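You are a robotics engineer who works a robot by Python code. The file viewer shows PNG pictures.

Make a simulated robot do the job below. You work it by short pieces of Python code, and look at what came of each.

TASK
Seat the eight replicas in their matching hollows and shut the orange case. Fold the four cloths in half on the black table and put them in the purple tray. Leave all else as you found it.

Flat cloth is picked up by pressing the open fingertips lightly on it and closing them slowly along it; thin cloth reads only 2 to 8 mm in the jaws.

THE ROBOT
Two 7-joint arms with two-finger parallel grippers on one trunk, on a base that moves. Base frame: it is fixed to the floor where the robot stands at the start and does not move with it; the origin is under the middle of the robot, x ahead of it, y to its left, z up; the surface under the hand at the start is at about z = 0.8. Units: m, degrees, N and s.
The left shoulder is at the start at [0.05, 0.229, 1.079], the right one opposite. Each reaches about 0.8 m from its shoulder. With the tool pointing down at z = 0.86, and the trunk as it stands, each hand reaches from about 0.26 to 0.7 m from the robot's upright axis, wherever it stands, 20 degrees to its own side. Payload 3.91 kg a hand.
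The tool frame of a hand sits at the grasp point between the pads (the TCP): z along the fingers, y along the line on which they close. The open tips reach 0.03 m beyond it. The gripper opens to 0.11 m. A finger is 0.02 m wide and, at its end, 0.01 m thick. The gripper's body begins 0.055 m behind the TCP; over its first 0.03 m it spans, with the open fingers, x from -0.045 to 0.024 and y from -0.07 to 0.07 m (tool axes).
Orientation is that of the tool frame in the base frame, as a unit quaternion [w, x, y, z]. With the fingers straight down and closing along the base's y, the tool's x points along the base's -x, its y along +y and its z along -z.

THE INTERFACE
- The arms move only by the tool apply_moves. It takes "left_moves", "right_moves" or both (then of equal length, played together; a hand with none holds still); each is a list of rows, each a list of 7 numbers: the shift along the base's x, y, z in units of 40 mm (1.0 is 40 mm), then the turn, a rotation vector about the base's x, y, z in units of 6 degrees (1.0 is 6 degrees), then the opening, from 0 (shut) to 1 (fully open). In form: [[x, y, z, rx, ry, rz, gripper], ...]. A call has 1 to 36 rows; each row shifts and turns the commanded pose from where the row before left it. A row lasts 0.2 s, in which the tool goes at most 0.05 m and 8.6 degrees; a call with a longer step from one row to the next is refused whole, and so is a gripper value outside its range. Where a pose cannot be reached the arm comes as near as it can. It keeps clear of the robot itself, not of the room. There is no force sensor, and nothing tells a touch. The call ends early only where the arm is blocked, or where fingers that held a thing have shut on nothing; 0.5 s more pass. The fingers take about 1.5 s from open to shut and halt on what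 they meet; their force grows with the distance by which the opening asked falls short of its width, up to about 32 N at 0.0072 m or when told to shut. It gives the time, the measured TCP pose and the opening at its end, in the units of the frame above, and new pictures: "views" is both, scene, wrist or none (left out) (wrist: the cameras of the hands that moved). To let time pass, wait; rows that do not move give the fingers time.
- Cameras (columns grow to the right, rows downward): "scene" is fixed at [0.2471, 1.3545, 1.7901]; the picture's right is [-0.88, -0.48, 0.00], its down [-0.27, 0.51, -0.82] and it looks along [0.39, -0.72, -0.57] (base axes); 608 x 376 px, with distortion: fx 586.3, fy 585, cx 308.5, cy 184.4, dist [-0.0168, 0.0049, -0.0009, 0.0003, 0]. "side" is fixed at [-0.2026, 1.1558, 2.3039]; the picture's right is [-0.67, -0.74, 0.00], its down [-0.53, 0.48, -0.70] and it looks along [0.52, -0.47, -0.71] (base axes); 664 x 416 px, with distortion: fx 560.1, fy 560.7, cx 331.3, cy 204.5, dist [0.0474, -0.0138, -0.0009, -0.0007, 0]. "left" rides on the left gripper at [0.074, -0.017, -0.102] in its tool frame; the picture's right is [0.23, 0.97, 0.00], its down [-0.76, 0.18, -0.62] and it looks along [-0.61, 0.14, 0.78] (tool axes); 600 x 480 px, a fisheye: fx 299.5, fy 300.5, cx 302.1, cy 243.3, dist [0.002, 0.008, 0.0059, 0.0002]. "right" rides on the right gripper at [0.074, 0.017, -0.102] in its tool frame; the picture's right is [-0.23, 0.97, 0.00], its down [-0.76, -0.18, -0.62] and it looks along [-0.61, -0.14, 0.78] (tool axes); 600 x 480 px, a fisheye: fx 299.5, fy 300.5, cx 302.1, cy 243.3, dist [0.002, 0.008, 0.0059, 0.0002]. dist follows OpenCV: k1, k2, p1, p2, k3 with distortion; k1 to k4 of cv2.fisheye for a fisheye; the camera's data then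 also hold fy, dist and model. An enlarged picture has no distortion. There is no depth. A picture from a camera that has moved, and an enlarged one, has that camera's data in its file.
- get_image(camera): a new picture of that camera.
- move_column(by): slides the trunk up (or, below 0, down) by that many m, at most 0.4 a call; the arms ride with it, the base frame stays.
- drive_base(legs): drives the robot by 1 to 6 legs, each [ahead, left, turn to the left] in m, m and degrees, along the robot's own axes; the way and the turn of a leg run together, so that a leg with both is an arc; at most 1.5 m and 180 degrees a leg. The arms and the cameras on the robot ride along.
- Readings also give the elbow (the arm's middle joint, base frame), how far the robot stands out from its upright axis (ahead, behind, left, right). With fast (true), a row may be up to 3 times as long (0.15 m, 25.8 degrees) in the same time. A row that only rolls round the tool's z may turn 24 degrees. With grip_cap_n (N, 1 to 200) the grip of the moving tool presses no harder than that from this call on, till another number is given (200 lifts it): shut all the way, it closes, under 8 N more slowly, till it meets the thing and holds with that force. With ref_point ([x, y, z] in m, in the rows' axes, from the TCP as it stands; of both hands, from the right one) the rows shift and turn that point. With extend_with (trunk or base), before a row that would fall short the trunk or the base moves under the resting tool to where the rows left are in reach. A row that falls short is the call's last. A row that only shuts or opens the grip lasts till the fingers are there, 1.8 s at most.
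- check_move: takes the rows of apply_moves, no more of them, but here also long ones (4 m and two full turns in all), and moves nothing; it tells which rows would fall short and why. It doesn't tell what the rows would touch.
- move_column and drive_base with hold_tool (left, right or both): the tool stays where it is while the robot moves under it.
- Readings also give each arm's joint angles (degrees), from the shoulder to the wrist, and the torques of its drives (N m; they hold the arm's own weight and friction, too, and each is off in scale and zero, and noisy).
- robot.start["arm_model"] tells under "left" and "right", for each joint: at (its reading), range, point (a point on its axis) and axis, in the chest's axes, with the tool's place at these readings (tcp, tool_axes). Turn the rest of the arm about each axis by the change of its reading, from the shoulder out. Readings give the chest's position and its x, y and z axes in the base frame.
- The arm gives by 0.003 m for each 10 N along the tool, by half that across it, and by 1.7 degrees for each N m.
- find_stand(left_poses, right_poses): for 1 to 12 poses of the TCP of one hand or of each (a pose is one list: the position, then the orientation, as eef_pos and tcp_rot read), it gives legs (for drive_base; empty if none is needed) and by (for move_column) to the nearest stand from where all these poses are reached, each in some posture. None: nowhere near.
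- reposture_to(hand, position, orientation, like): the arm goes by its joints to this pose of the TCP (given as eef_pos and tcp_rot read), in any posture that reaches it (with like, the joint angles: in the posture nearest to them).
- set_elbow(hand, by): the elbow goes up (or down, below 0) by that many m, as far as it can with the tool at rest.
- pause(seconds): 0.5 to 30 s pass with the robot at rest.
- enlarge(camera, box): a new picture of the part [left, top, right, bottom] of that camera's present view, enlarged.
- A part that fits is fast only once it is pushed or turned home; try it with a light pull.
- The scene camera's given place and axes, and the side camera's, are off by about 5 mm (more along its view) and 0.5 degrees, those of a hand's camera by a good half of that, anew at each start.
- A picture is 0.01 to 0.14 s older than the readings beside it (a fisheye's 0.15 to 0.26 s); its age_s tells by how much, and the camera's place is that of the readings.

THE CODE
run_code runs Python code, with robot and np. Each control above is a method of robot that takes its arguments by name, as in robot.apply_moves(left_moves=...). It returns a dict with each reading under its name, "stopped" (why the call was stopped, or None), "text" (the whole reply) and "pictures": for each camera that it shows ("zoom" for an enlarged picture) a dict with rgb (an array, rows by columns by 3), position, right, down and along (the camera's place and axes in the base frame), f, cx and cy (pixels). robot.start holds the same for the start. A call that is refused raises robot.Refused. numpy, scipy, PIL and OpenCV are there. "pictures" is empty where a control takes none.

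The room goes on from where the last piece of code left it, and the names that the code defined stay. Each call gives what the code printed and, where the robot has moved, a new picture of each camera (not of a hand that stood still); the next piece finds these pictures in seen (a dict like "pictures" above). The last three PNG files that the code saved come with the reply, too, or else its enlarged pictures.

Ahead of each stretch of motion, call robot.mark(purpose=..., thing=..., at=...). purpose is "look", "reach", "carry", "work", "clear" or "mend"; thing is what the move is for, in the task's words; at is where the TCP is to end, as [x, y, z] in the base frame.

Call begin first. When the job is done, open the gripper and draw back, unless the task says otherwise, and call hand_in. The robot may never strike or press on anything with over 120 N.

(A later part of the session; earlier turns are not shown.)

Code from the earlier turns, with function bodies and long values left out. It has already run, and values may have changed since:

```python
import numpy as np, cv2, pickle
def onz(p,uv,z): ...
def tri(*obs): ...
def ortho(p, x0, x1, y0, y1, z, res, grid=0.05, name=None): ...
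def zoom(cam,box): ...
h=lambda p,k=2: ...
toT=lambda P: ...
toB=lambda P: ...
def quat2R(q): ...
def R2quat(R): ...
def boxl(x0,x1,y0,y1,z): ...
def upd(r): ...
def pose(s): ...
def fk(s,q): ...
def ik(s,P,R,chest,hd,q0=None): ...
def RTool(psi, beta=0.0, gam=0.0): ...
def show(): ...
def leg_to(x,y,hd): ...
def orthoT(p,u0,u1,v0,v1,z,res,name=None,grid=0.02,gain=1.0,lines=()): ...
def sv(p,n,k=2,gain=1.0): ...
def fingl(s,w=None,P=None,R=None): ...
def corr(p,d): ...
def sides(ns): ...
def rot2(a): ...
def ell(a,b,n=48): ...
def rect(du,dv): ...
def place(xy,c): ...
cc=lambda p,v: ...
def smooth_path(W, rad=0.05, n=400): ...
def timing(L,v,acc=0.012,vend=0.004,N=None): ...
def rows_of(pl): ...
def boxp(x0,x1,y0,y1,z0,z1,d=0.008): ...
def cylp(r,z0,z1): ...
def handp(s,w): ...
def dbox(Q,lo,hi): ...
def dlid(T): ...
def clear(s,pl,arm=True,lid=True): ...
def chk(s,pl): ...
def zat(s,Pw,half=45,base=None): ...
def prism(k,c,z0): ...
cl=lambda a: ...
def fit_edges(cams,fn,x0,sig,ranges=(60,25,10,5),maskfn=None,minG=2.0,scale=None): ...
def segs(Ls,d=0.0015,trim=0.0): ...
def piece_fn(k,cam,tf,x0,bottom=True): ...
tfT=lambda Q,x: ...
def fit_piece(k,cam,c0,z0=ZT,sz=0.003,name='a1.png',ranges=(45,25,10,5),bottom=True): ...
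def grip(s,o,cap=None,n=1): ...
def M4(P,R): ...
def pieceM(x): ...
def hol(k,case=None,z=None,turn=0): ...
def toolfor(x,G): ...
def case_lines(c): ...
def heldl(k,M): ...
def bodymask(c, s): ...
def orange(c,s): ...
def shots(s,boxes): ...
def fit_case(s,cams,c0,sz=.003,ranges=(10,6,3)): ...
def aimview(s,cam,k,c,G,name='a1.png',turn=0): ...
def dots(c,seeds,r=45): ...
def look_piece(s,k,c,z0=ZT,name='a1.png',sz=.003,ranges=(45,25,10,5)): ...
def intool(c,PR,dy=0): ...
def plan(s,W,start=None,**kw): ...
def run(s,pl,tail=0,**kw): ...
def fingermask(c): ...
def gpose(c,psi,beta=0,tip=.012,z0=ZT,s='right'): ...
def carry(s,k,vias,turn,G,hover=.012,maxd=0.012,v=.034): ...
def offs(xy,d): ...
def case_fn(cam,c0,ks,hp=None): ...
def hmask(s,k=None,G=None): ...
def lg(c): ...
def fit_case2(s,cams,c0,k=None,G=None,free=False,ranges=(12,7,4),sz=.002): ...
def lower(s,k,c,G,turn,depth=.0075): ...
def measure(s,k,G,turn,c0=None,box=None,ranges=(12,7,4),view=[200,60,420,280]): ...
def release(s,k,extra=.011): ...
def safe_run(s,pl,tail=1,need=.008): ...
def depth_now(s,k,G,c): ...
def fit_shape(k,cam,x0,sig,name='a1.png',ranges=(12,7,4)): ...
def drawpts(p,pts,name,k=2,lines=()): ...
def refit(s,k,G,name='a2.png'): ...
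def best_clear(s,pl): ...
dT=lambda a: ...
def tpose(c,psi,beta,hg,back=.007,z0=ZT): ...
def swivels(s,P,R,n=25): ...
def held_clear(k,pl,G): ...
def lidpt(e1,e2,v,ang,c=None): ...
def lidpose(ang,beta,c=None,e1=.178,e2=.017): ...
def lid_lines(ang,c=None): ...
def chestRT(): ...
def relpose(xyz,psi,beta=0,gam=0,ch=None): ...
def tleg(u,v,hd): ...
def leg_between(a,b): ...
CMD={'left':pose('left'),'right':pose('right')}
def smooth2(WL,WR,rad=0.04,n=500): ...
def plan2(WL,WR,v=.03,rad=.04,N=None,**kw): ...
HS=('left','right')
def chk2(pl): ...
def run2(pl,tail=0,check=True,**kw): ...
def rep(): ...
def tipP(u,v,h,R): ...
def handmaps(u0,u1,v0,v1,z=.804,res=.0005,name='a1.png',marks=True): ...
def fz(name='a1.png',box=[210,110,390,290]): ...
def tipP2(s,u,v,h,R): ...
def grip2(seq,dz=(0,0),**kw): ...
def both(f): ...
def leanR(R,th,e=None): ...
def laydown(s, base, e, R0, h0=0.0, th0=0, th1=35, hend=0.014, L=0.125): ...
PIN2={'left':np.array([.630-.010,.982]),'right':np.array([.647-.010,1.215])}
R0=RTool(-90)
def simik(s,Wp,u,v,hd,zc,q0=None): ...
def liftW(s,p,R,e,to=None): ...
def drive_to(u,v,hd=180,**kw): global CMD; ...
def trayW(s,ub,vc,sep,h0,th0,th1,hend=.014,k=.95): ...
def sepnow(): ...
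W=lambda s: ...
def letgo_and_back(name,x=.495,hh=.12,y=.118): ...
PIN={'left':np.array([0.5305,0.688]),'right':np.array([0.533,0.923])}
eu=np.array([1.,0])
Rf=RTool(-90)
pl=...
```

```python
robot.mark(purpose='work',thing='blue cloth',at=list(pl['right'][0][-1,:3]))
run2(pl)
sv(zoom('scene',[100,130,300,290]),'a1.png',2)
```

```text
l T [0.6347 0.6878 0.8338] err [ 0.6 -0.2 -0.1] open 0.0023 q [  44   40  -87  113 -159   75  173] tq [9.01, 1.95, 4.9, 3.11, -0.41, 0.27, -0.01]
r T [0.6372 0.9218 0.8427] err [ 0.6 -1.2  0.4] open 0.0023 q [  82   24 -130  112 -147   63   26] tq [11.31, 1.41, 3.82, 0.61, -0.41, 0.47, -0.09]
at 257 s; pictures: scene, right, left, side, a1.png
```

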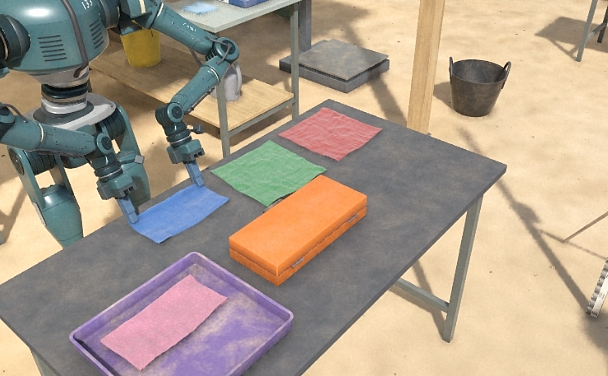

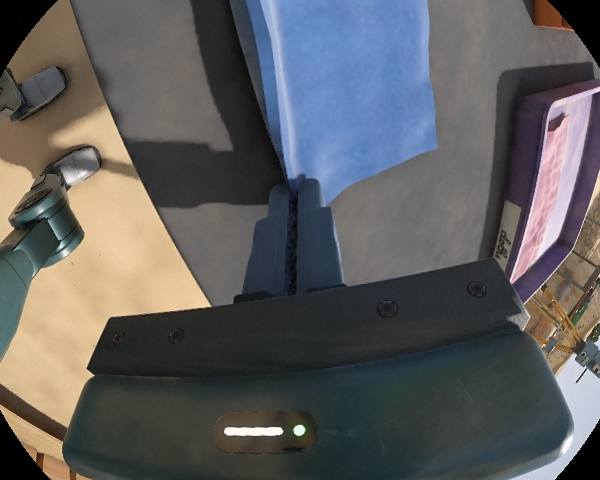

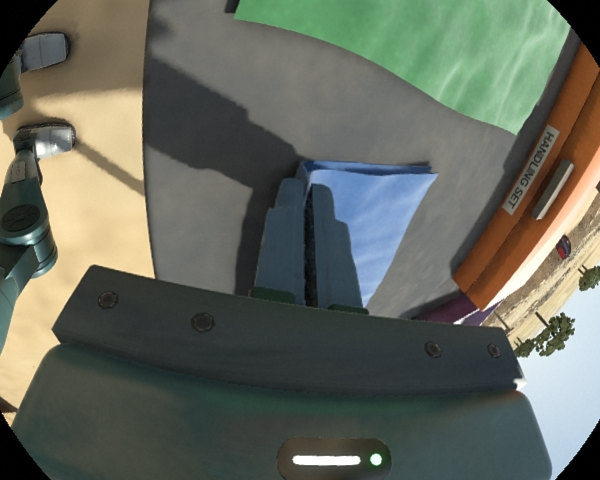

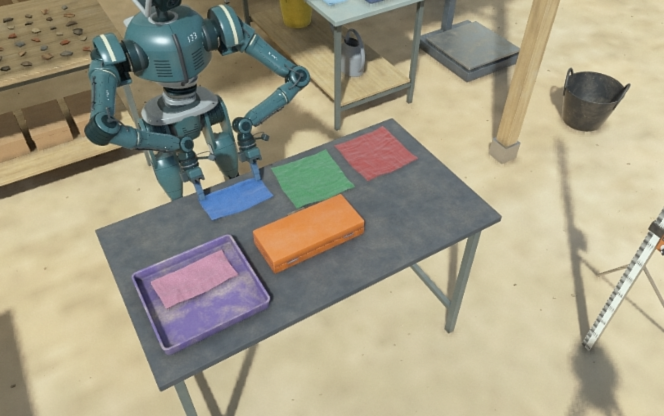

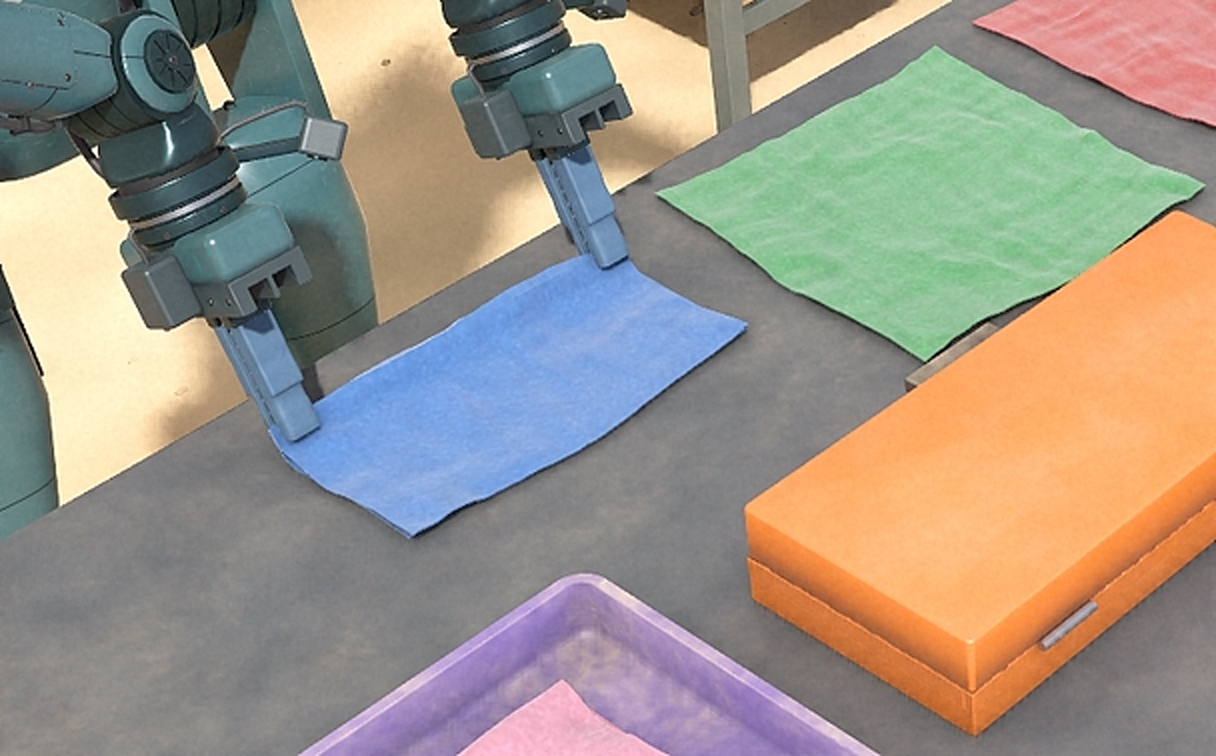

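```python
def release_fold(name):
    END={s:PIN[s]+eu*.09 for s in HS}
    robot.mark(purpose='clear',thing=name,at=list(tipP2('right',*END['right'],.05,Rf)))
    grip2([.15])
    def W(s):
        R1=leanR(Rf,20);R2=leanR(Rf,5)
        return [(tipP2(s,*(END[s]+eu*.008),.032,R1),R1,.25),(tipP2(s,*(END[s]+eu*.002),.05,R2),R2,.36)]
    run2(plan2(*both(W),v=.014,acc=.006,rad=.015),tail=3)
release_fold('blue cloth')
handmaps(.44,.70,.63,.98,z=.806,res=.0007)
sv(zoom('scene',[100,130,300,290]),'a2.png',2)
```

```text
None
l T [0.6345 0.6875 0.8338] err [ 0.4 -0.5 -0.1] open 0.0162 q [  44   40  -87  113 -159   75  173] tq [8.34, 2.12, 5.37, 3.78, -0.4, -0.16, -0.05]
r T [0.6366 0.9234 0.8422] err [ 0.   0.4 -0.1] open 0.0162 q [  82   24 -130  112 -147   62   25] tq [11.03, -0.58, 4.24, 1.79, -0.5, 0.23, -0.03]
l T [0.6259 0.6881 0.8734] err [0.7 0.1 0.5] open 0.0386 q [  52   38  -80  107 -127   84  159] tq [9.53, 1.62, 5.84, 3.02, -0.1, -0.06, 0.04]
r T [0.6281 0.9225 0.8816] err [ 0.4 -0.5  0.3] open 0.0403 q [  90   26 -124  106 -107   56   -4] tq [11.93, -0.16, 5.16, 0.51, -0.23, -0.04, -0.03]
at 260 s; pictures: scene, right, left, side, a1.png, a2.png
```

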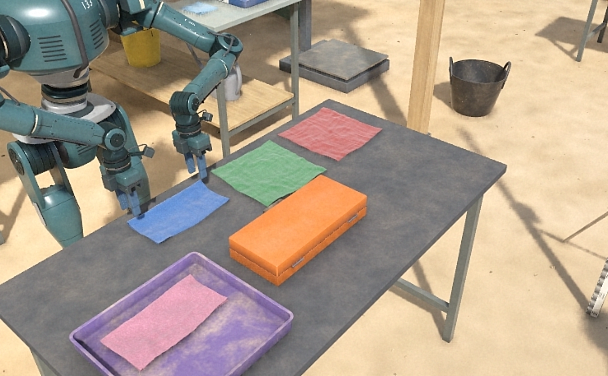

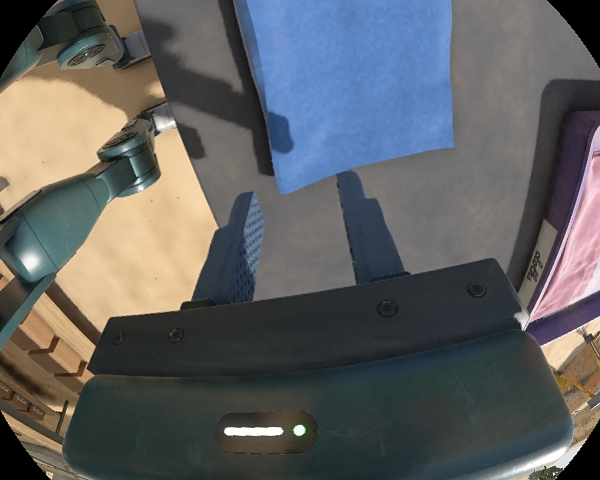

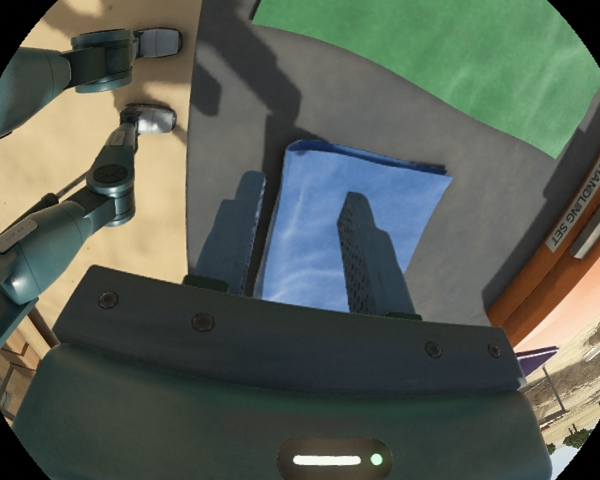

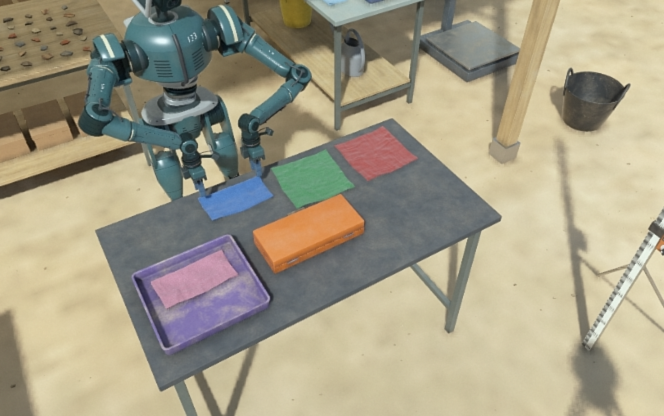

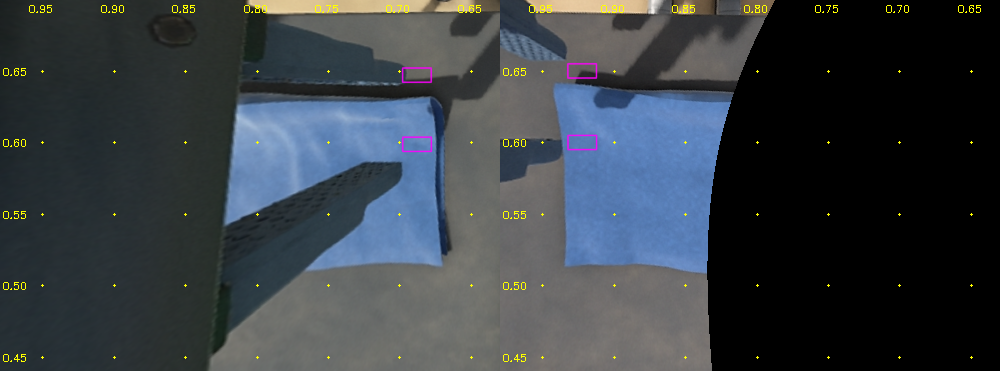

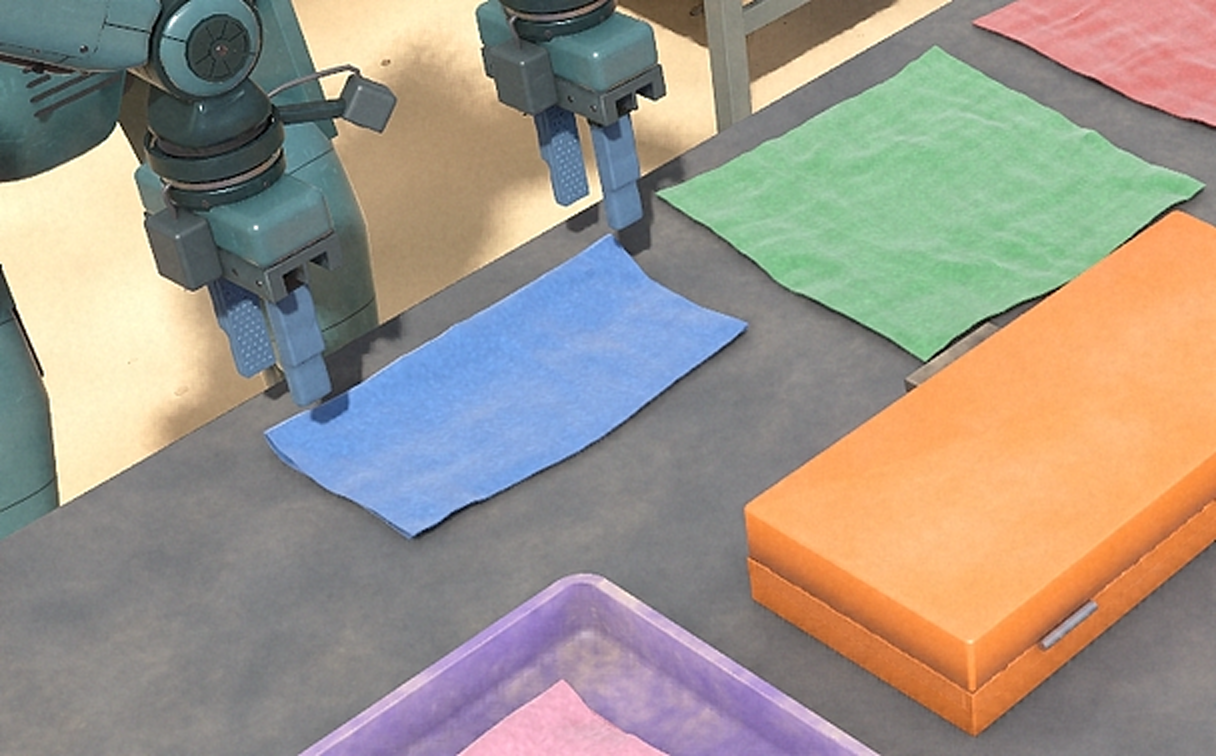

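```python
def repinch(name):
    robot.mark(purpose='reach',thing=name,at=list(tipP2('right',*PIN2['right'],0,Rf)))
    run2(plan2(*both(lambda s:[(tipP2(s,*PIN2[s],.022,Rf),Rf,.28),(tipP2(s,*PIN2[s],0,Rf),Rf,.28)]),v=.010,acc=.004,vend=.002,rad=.01))
    grip2([.24,.20,.16,.12,0,0])
PIN2={'left':np.array([0.622,0.688]),'right':np.array([0.627,0.923])}
repinch('blue cloth')
sv(zoom('scene',[100,130,300,290]),'a2.png',2)
```

```text
l T [0.6229 0.6875 0.8257] err [ 0.9 -0.5  2.7] open 0.032 q [  49   34  -80   97 -125   80  153] tq [7.7, 0.6, 4.29, 1.66, -0.12, -0.42, -0.01]
r T [0.6277 0.9222 0.8327] err [ 0.7 -0.8  1.3] open 0.0314 q [  83   22 -125   96 -103   54  -11] tq [11.64, -0.55, 3.97, 0.66, -0.11, -0.17, -0.08]
None
l T [0.6215 0.6879 0.8259] err [-0.5 -0.1  2.9] open 0.0033 q [  50   34  -80   97 -125   80  153] tq [7.29, 1.0, 3.66, 2.68, 0.56, -0.02, -0.01]
r T [0.6276 0.9225 0.834 ] err [ 0.6 -0.5  2.6] open 0.0059 q [  83   23 -125   96 -102   54  -11] tq [11.17, 0.27, 3.93, 0.47, -0.18, -0.02, 0.0]
at 269 s; pictures: scene, right, left, side, a2.png
```

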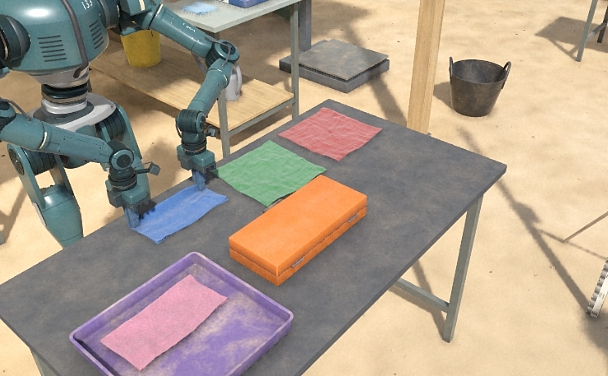

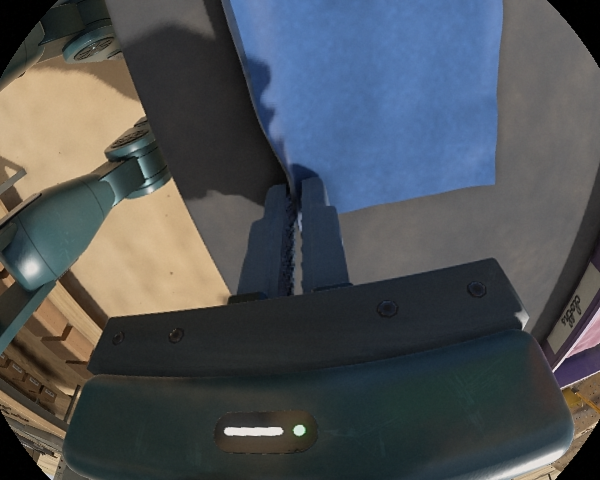

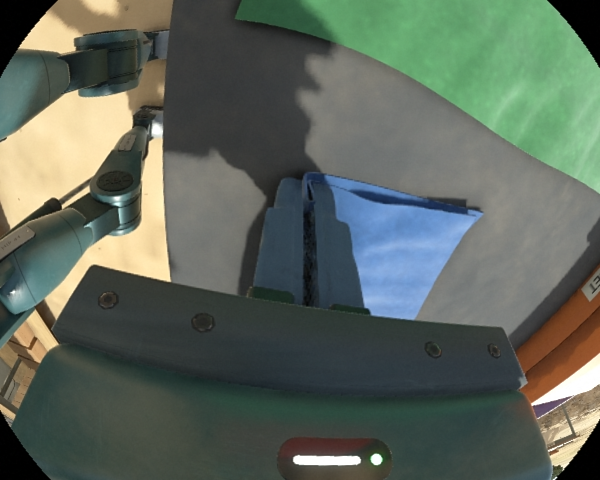

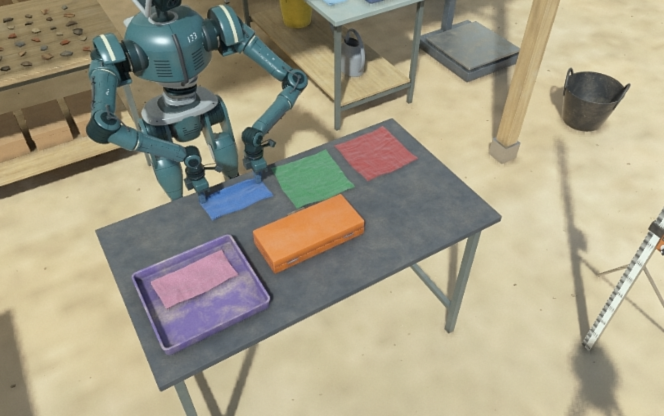

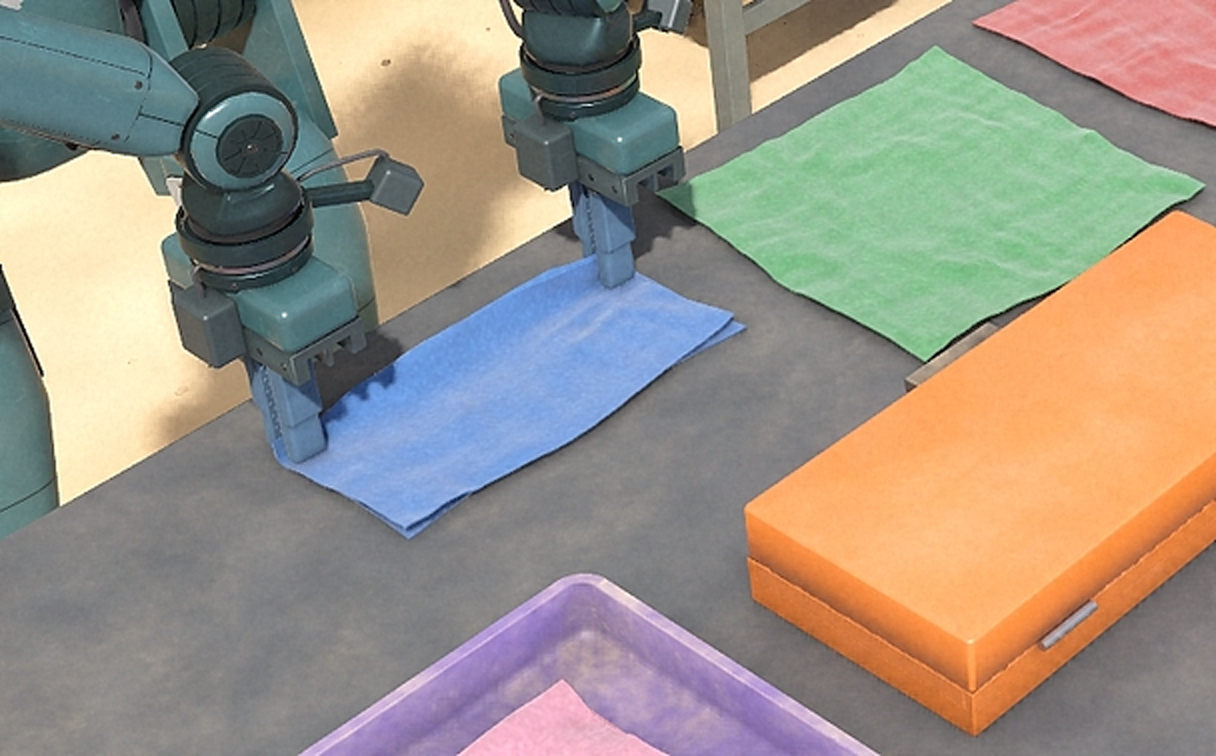

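```python
am=robot.start['arm_model']
print([j['range'] for j in am['left']['joints']] if 'joints' in am['left'] else am['left'])
sep=sepnow();print(sep)
np.set_printoptions(linewidth=200,suppress=True)
for (u,v,hd) in[(0.89,1.01,174),(0.885,1.0,176),(0.87,0.98,172)]:
  print(u,v,hd,'dist leg',np.hypot(u-.6625,v-1.2375))
  for ub,t0,t1 in((.185,38,24),(.15,42,28),(.10,46,32)):
    for s in HS:
        o=simik(s,trayW(s,ub,1.08,sep,.005,t0,t1),u,v,hd,1.249)
        print(' ',ub,s,'err',o[:,7:].max(0).round(4),'min',o[:,:7].min(0).round(),'max',o[:,:7].max(0).round())
```

```text
{'at': [-22.74, 119.67, 35.6, 130.22, -63.31, 79.9, -126.96], 'range': [[-66.0, 170.0], [-23.0, 147.0], [-147.0, 147.0], [2.0, 144.0], [-164.0, 164.0], [-115.0, 115.0], [-172.0, 172.0]], 'point': [[0.05, 0.1646, 0.0], [0.05, 0.229, 0.0], [0.0678, 0.3098, 0.0425], [0.1282, 0.4926, 0.1446], [0.2008, 0.4271, 0.1364], [0.3229, 0.2678, 0.1], [0.323, 0.2681, 0.045]], 'axis': [[0.0, -1.0, 0.0], [0.9223, 0.0, -0.3866], [-0.1914, -0.8689, -0.4566], [0.2639, 0.4025, -0.8766], [-0.5983, 0.7811, 0.1786], [0.7945, 0.6073, 0.0057], [-0.0025, -0.0061, 1.0]], 'slides': [False, False, False, False, False, False, False], 'tcp': [0.3233, 0.269, -0.09], 'tool_axes': [[-1.0, -0.0076, -0.0025], [-0.0076, 1.0, 0.0061], [0.0025, 0.0061, -1.0]]}
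0.23505318547086337
0.89 1.01 174 dist leg 0.3217335854398792
  0.185 left err [0.0001] min [  57.   18.  -82.   66. -146.   62.  150.] max [  71.   23.  -73.   81. -127.   85.  158.]
  0.185 right err [0.0002] min [  81.   16. -121.   60. -118.   37.  -40.] max [  98.   23. -114.   76.  -94.   57.  -22.]
  0.15 left err [0.0002] min [  58.   14.  -82.   56. -148.   55.  146.] max [  73.   20.  -74.   73. -128.   81.  157.]
  0.15 right err [0.0003] min [  79.   11. -120.   48. -119.   33.  -45.] max [  95.   19. -113.   66.  -93.   56.  -24.]
  0.1 left err [0.0003] min [  60.    5.  -83.   33. -147.   42.  139.] max [  75.   15.  -75.   57. -127.   74.  153.]
  0.1 right err [2.7939] min [  74.   -6. -118.    8. -112.   27.  -72.] max [  91.   11. -105.   47.  -90.   55.  -36.]
0.885 1.0 176 dist leg 0.3254420071226209
  0.185 left err [0.0001] min [  57.   14.  -83.   63. -146.   62.  150.] max [  72.   19.  -74.   79. -127.   85.  158.]
  0.185 right err [0.0002] min [  81.   21. -121.   65. -121.   38.  -38.] max [  99.   28. -115.   80.  -95.   57.  -20.]
  0.15 left err [0.0002] min [  58.   10.  -83.   53. -148.   55.  146.] max [  73.   16.  -75.   70. -128.   81.  157.]
  0.15 right err [0.0003] min [  79.   17. -120.   54. -122.   33.  -43.] max [  97.   25. -114.   71.  -94.   55.  -21.]
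  0.1 left err [0.0004] min [  61.   -1.  -84.   27. -146.   41.  138.] max [  76.   10.  -75.   54. -127.   74.  153.]
  0.1 right err [0.0005] min [  76.    6. -120.   28. -116.   26.  -53.] max [  93.   18. -111.   54.  -91.   54.  -30.]
0.87 0.98 172 dist leg 0.3307000151194433
  0.185 left err [0.0001] min [  56.   19.  -83.   71. -148.   66.  156.] max [  70.   23.  -73.   86. -128.   88.  164.]
  0.185 right err [0.0002] min [  81.   19. -121.   65. -121.   37.  -40.] max [  99.   27. -114.   80.  -95.   57.  -23.]
  0.15 left err [0.0001] min [  57.   16.  -83.   62. -151.   60.  152.] max [  72.   21.  -74.   78. -129.   84.  162.]
  0.15 right err [0.0003] min [  79.   15. -120.   54. -122.   32.  -45.] max [  96.   23. -113.   71.  -94.   55.  -24.]
  0.1 left err [0.0002] min [  59.    9.  -83.   44. -151.   49.  145.] max [  74.   16.  -75.   64. -129.   77.  159.]
  0.1 right err [0.0005] min [  76.    3. -119.   28. -115.   26.  -55.] max [  92.   15. -110.   54.  -91.   54.  -33.]
at 269 s; pictures: none, as the robot has not moved
```

```python
for s in HS:
    o=simik(s,trayW(s,.18,1.08,sep,.005,39,25,hend=.022),.908,1.03,176.5,1.249)
    print(s,'err',o[:,7:].max(0).round(4),'min',o[:,:7].min(0).round(),'max',o[:,:7].max(0).round())
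robot.mark(purpose='carry',thing='blue cloth',at=list(trayW('right',.18,1.08,sep,.005,39,25,hend=.022)[-1][0]))
run2(plan2(*both(lambda s:liftW(s,PIN2[s],Rf,eu)),v=.022,acc=.006))
sv(zoom('scene',[100,130,300,290]),'a2.png',2)
```

```text
left err [0.0002] min [  58.   14.  -82.   57. -144.   57.  144.] max [  72.   20.  -74.   74. -126.   82.  153.]
right err [0.0003] min [  81.   14. -121.   54. -117.   37.  -40.] max [  97.   22. -114.   71.  -94.   58.  -22.]
l T [0.5226 0.6876 1.0079] err [ 0.6 -0.4 -0.1] open 0.003 q [  70   29  -71   88 -108   98  145] tq [12.85, 0.34, 6.48, 1.66, 0.01, 0.06, 0.0]
r T [0.5274 0.9227 1.0173] err [ 0.4 -0.3  0.9] open 0.0023 q [  99   24 -112   86  -80   73  -31] tq [15.06, 0.51, 5.81, -1.05, -0.13, 0.01, 0.0]
at 273 s; pictures: scene, right, left, side, a2.png
```

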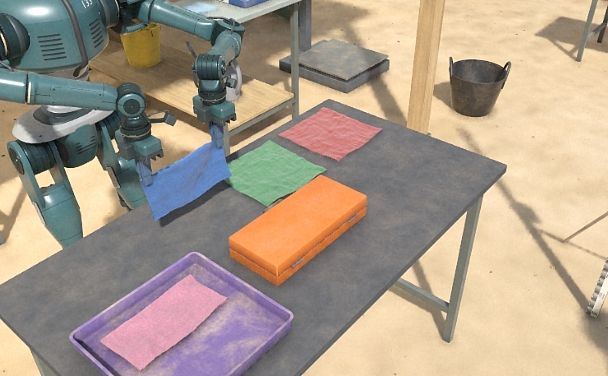

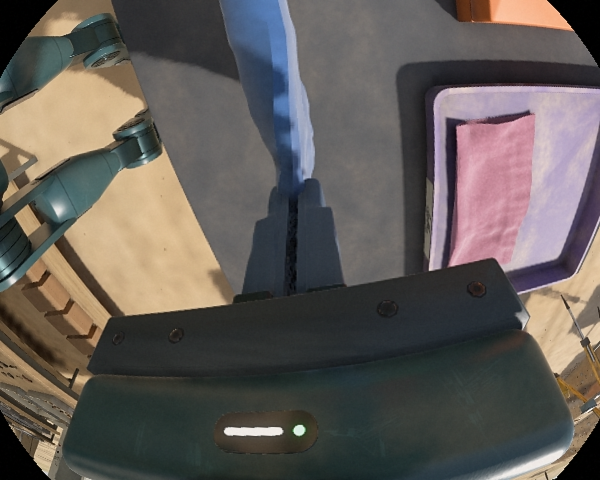

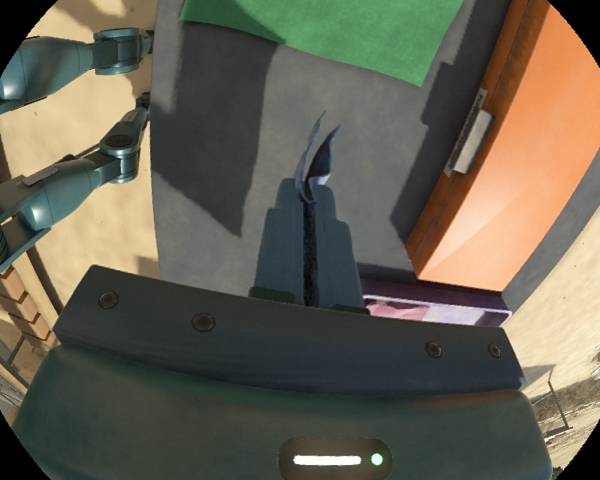

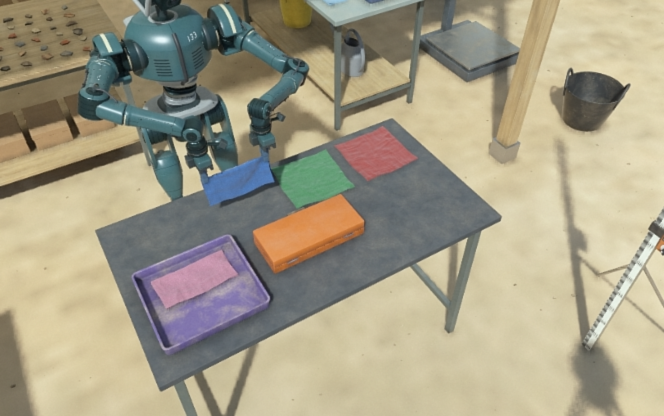

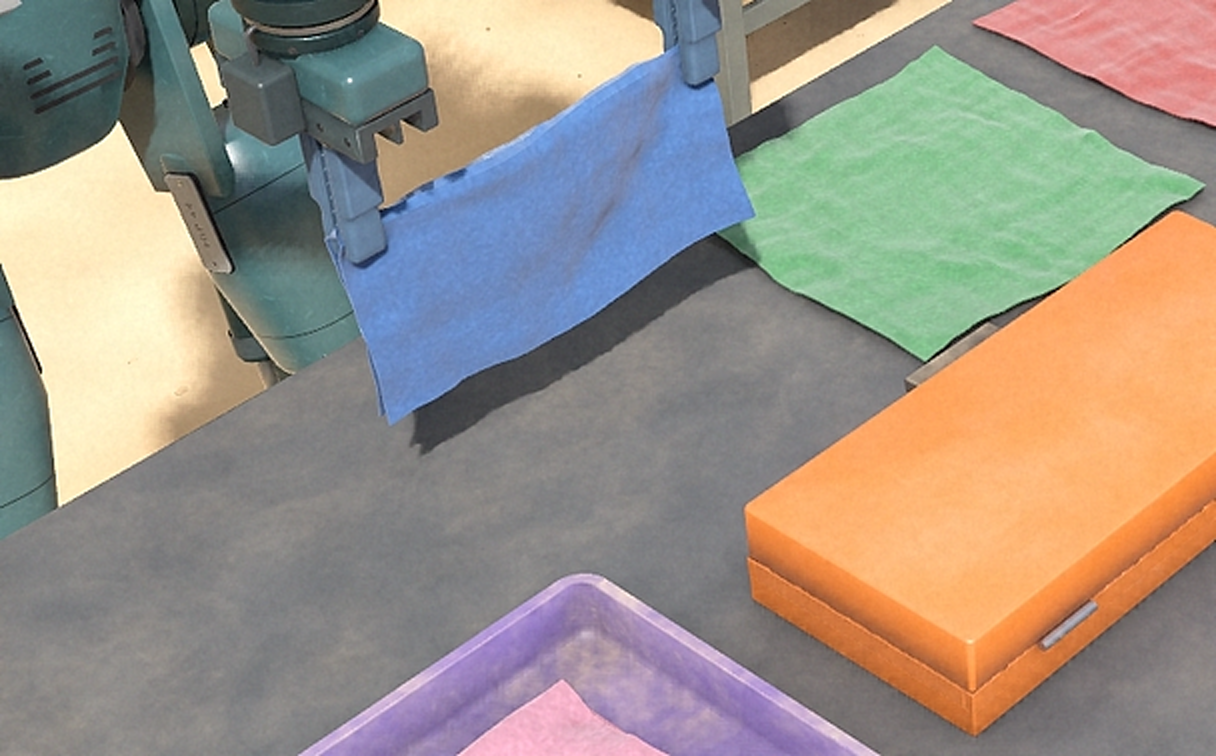

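```python
drive_to(.908,1.03,176.5)
sep=sepnow()
pl=plan2(*both(lambda s:trayW(s,.18,1.08,sep,.005,39,25,hend=.022)),v=.018,acc=.006,rad=[.05,.03,.02,.02,.02,.02,.02])
print(chk2(pl),len(pl['left'][0]))
handmaps(.05,.45,.88,1.28,z=.81,res=.001,marks=False)
```

```text
base [0.9127 1.0338] 176.9 None t 275.3
l T [0.3994 0.9284 1.0078] err [0. 0. 0.] open 0.003 q [  70   29  -71   88 -108   98  145] tq [12.77, 0.82, 6.6, 1.92, 0.0, 0.03, -0.01]
r T [0.4164 1.1629 1.0166] err [0. 0. 0.] open 0.0023 q [  99   24 -112   86  -80   73  -31] tq [15.23, 0.19, 5.9, -1.17, -0.04, 0.03, -0.08]
True 25
at 276 s; pictures: scene, right, left, side, a1.png
```

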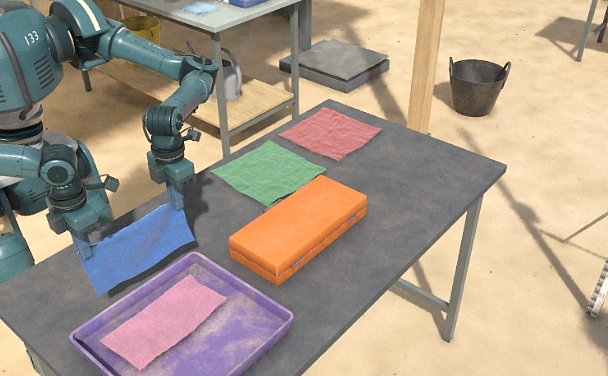

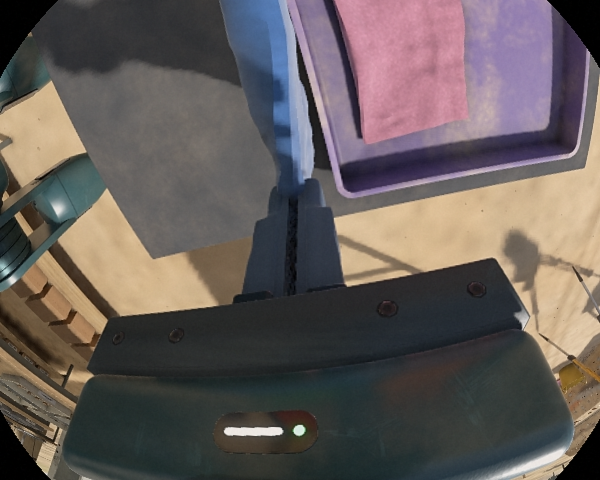

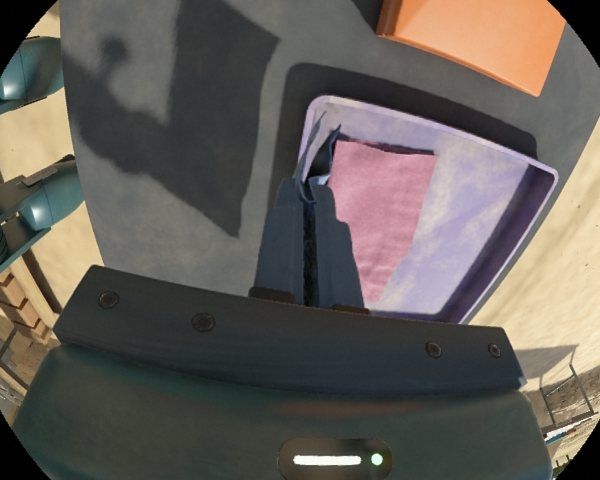

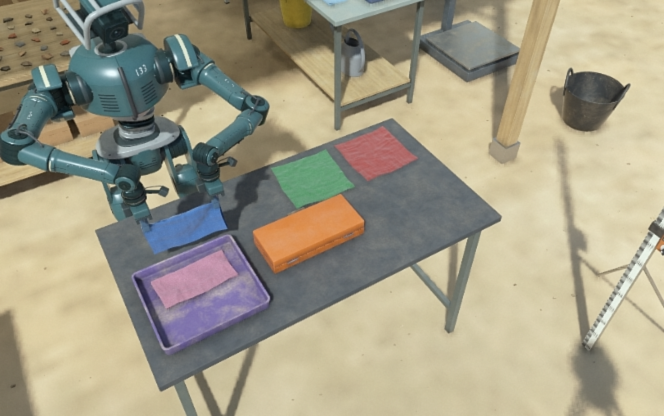

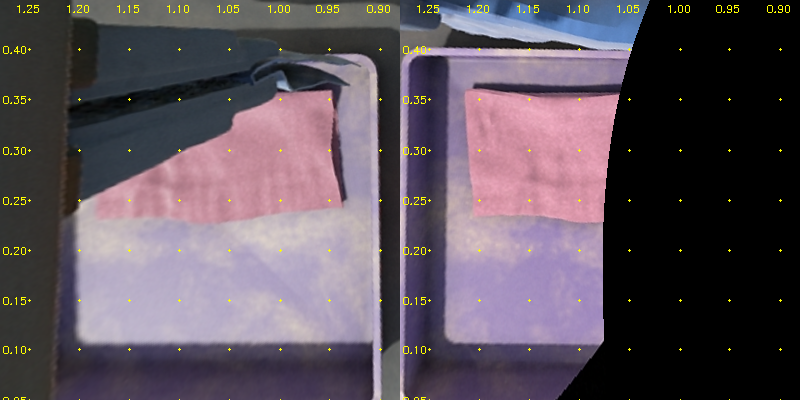

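```python
pl=plan2(*both(lambda s:trayW(s,.183,1.078,sep,.005,39,25,hend=.022)),v=.018,acc=.006,rad=[.05,.03,.02,.02,.02,.02,.02])
run2(pl)
sv(zoom('scene',[60,220,300,376]),'a2.png',2)
```

```text
l T [0.3144 0.9607 0.847 ] err [-0.4  0.4 -0.1] open 0.003 q [  58   19  -80   67 -139   64  150] tq [13.56, -0.43, 5.68, 2.33, -0.31, -0.26, -0.04]
r T [0.3148 1.196  0.8555] err [-0.1  0.3  0. ] open 0.0023 q [  82   18 -121   67 -111   41  -26] tq [15.95, -0.45, 4.9, -1.02, -0.33, -0.1, -0.01]
at 282 s; pictures: scene, right, left, side, a2.png
```

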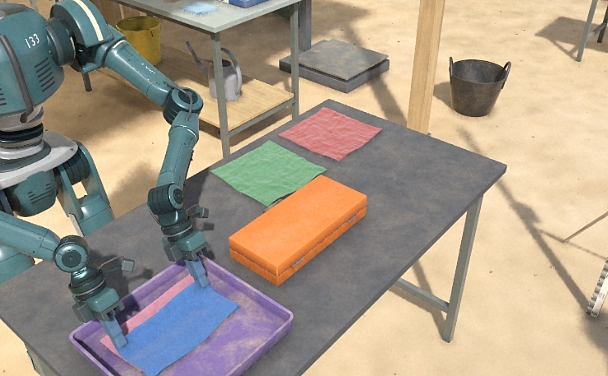

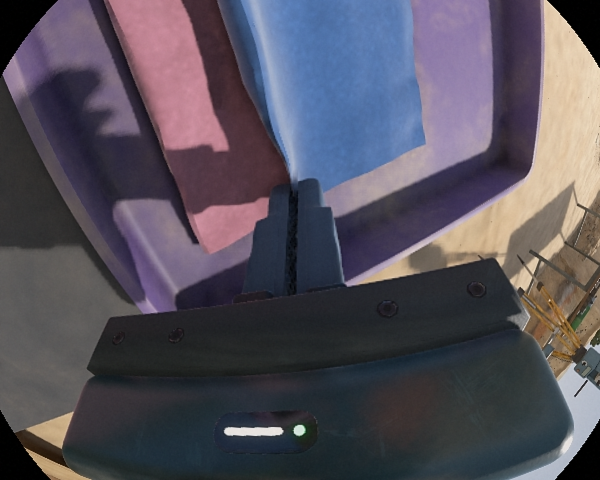

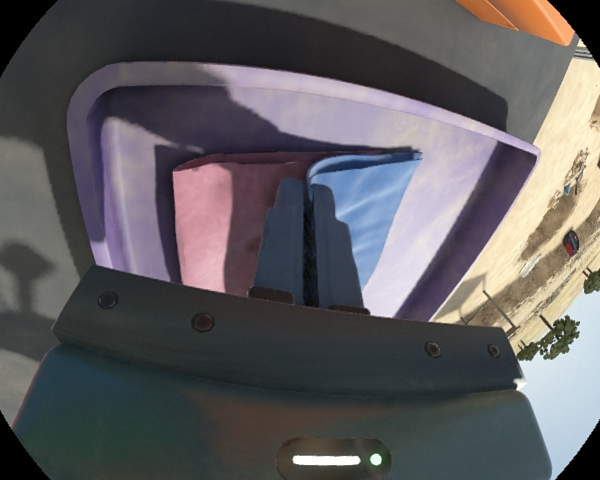

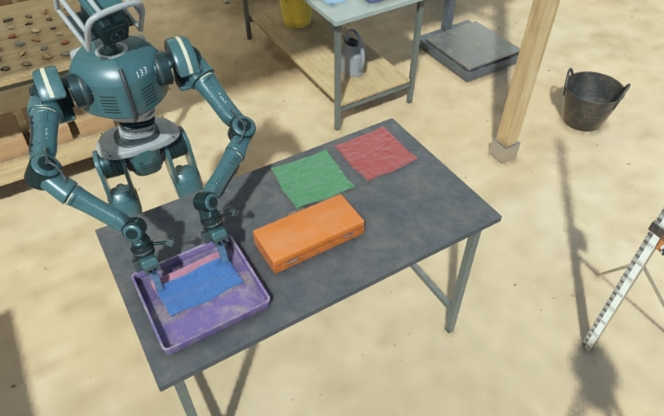

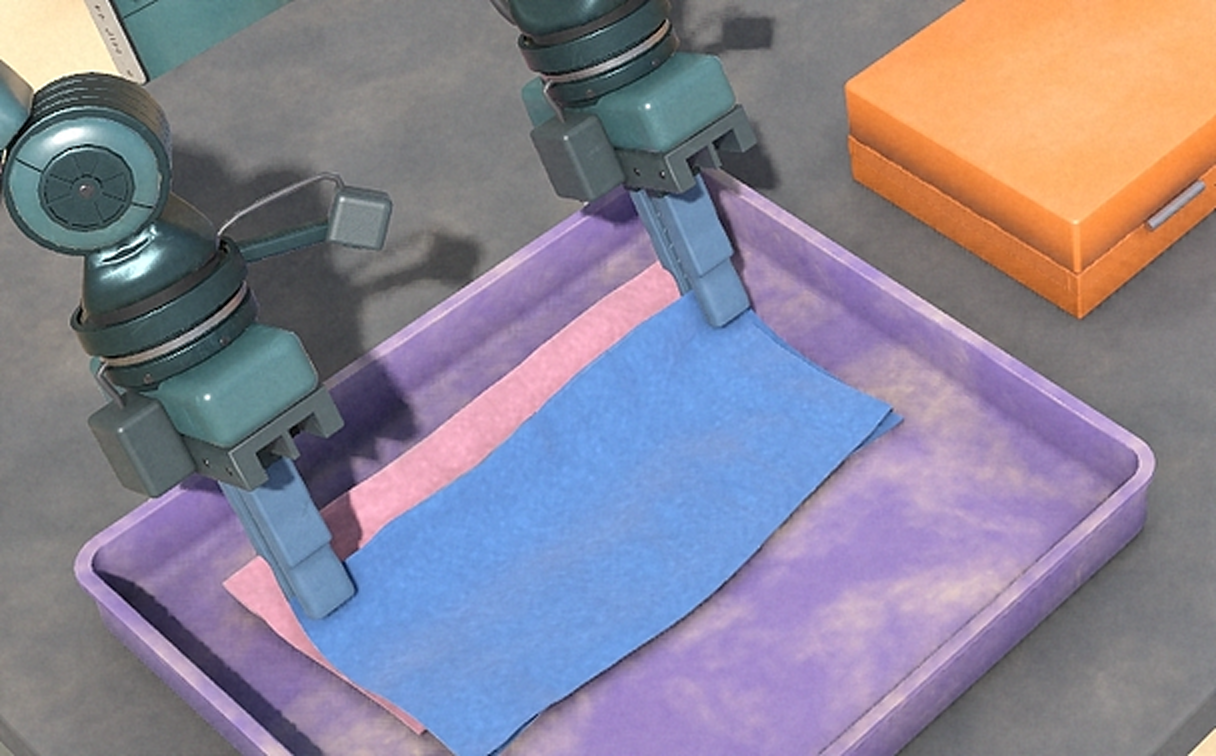

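```python
letgo_and_back('blue cloth')
robot.mark(purpose='reach',thing='green cloth',at=list(tipP2('right',.542,.618,.12,R0)))
drive_to(1.03,.48,176.5)
robot.pause(seconds=.5) if False else None
sv(zoom('scene',[60,220,300,376]),'a2.png',2)
handmaps(.36,.72,.32,.70,z=.804,res=.0007)
```

```text
None
l T [0.3144 0.9609 0.8471] err [-0.4  0.6  0. ] open 0.0162 q [  58   19  -80   67 -139   64  150] tq [13.18, -0.09, 5.92, 2.66, -0.34, -0.25, -0.03]
r T [0.3149 1.1959 0.8556] err [0.  0.3 0.1] open 0.0165 q [  82   18 -121   67 -111   41  -26] tq [15.42, 0.5, 4.7, -1.23, -0.28, -0.24, -0.09]
l T [0.4111 0.9412 0.9436] err [0.2 0.  0.6] open 0.0403 q [  64   28  -74   87 -112   92  146] tq [12.27, 0.84, 6.51, 2.09, -0.01, -0.04, 0.0]
r T [0.424  1.1771 0.9515] err [0.3 0.3 0.1] open 0.0389 q [  94   25 -116   87  -84   66  -31] tq [14.55, -0.68, 5.59, -1.25, -0.07, 0.0, -0.1]
base [1.0289 0.4867] 177.10000000000002 None t 290.0
l T [0.5325 0.3909 0.9436] err [0. 0. 0.] open 0.0403 q [  64   28  -74   87 -113   92  146] tq [12.59, 0.31, 6.32, 2.21, 0.0, -0.05, 0.02]
r T [0.543  0.6268 0.9517] err [0. 0. 0.] open 0.0389 q [  94   25 -116   87  -84   66  -31] tq [14.82, 0.31, 5.89, -1.16, -0.07, -0.09, -0.02]
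at 290 s; pictures: scene, right, left, side, a2.png, a1.png
```

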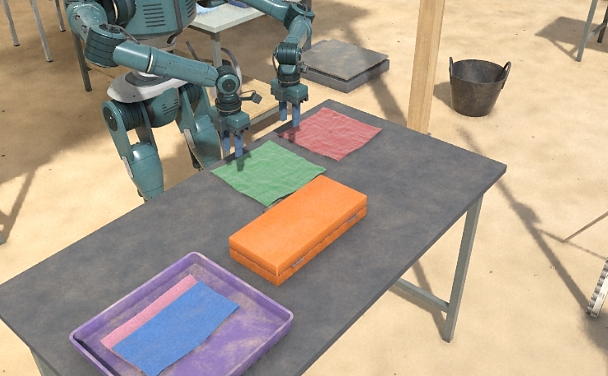

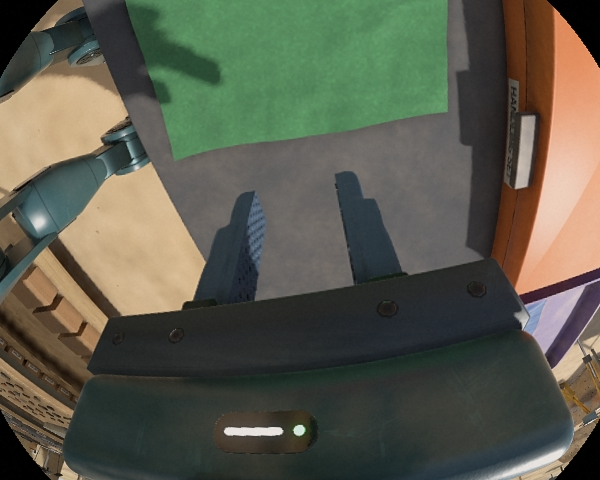

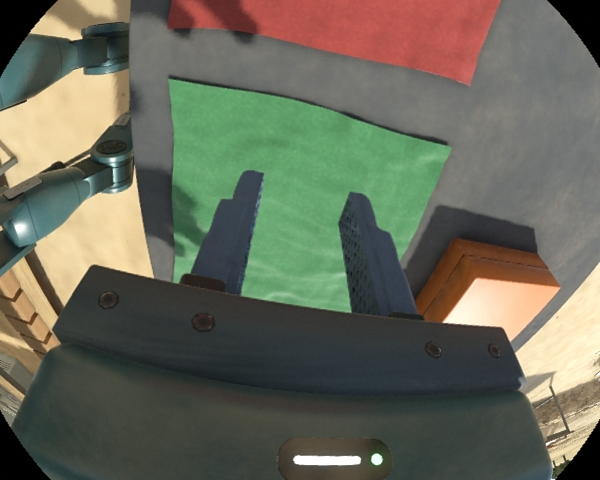

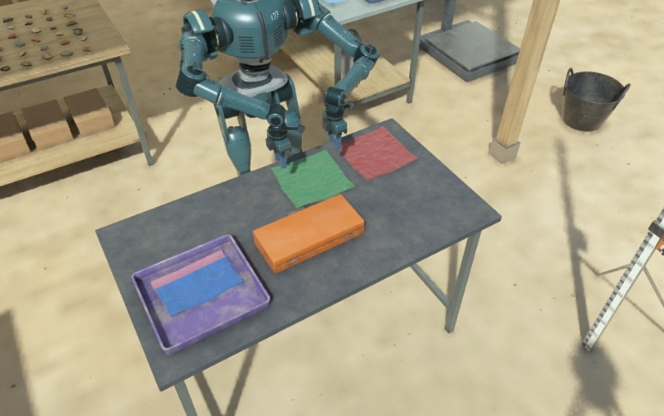

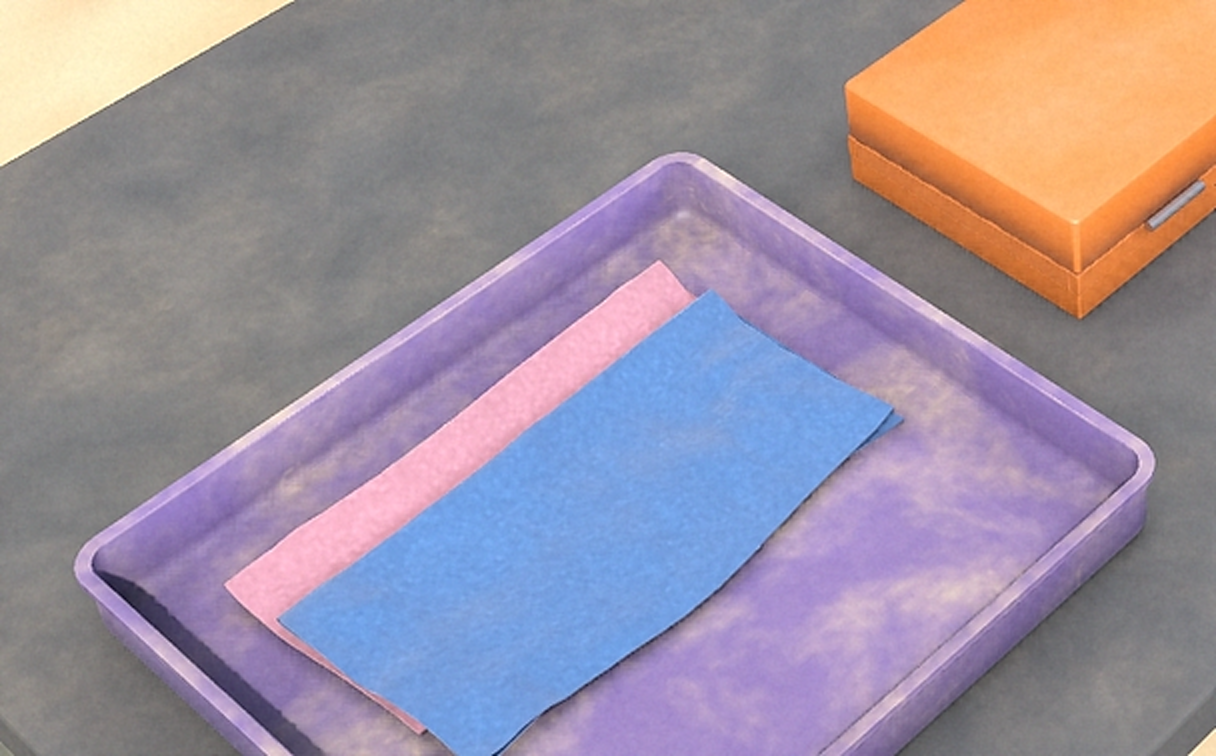

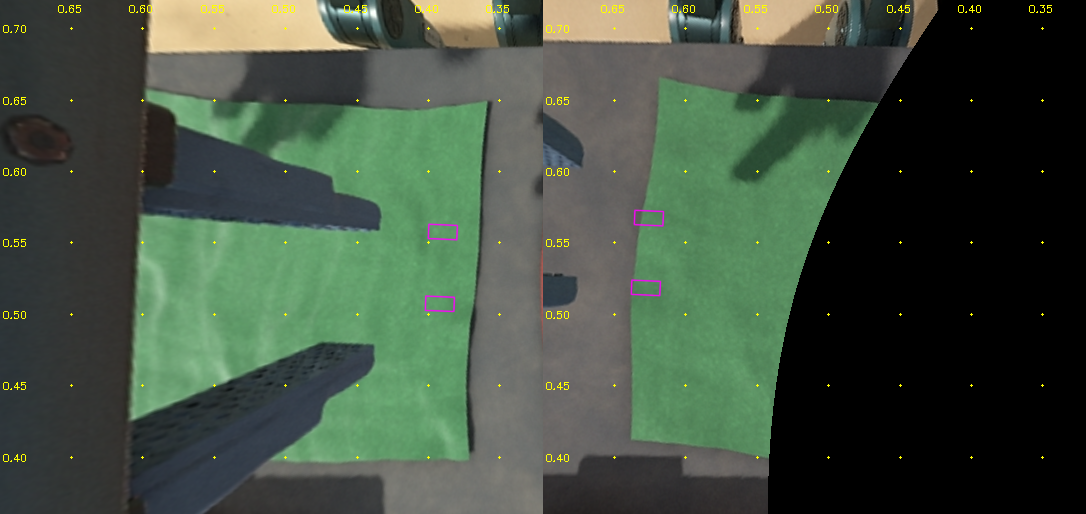

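```python
PIN={'left':np.array([0.5255,0.385]),'right':np.array([0.5385,0.617])}
a=np.radians(-3.4);eu=np.array([np.cos(a),np.sin(a)]);Rf=RTool(-93.4)
def touchdown(name):
    robot.mark(purpose='reach',thing=name,at=list(tipP2('right',*PIN['right'],0,Rf)))
    run2(plan2(*both(lambda s:[(tipP2(s,*PIN[s],.05,Rf),Rf,.36),(tipP2(s,*PIN[s],.010,Rf),Rf,.36),(tipP2(s,*PIN[s],-.0015,Rf),Rf,.36)]),v=.018,acc=.005,vend=.002,rad=.02),tail=1)
touchdown('green cloth')
handmaps(.38,.70,.33,.68,res=.0007)
```

```text
l T [0.5256 0.3861 0.8241] err [0.1 1.1 2.6] open 0.0386 q [  56   23  -78   72 -119   78  138] tq [10.56, 0.45, 4.46, 1.87, -0.05, -0.44, -0.01]
r T [0.5379 0.6173 0.8325] err [-0.6  0.3  2.6] open 0.0386 q [  80   17 -118   72  -90   57  -32] tq [13.27, -0.25, 3.69, -0.42, -0.13, -0.26, -0.02]
at 293 s; pictures: scene, right, left, side, a1.png
```

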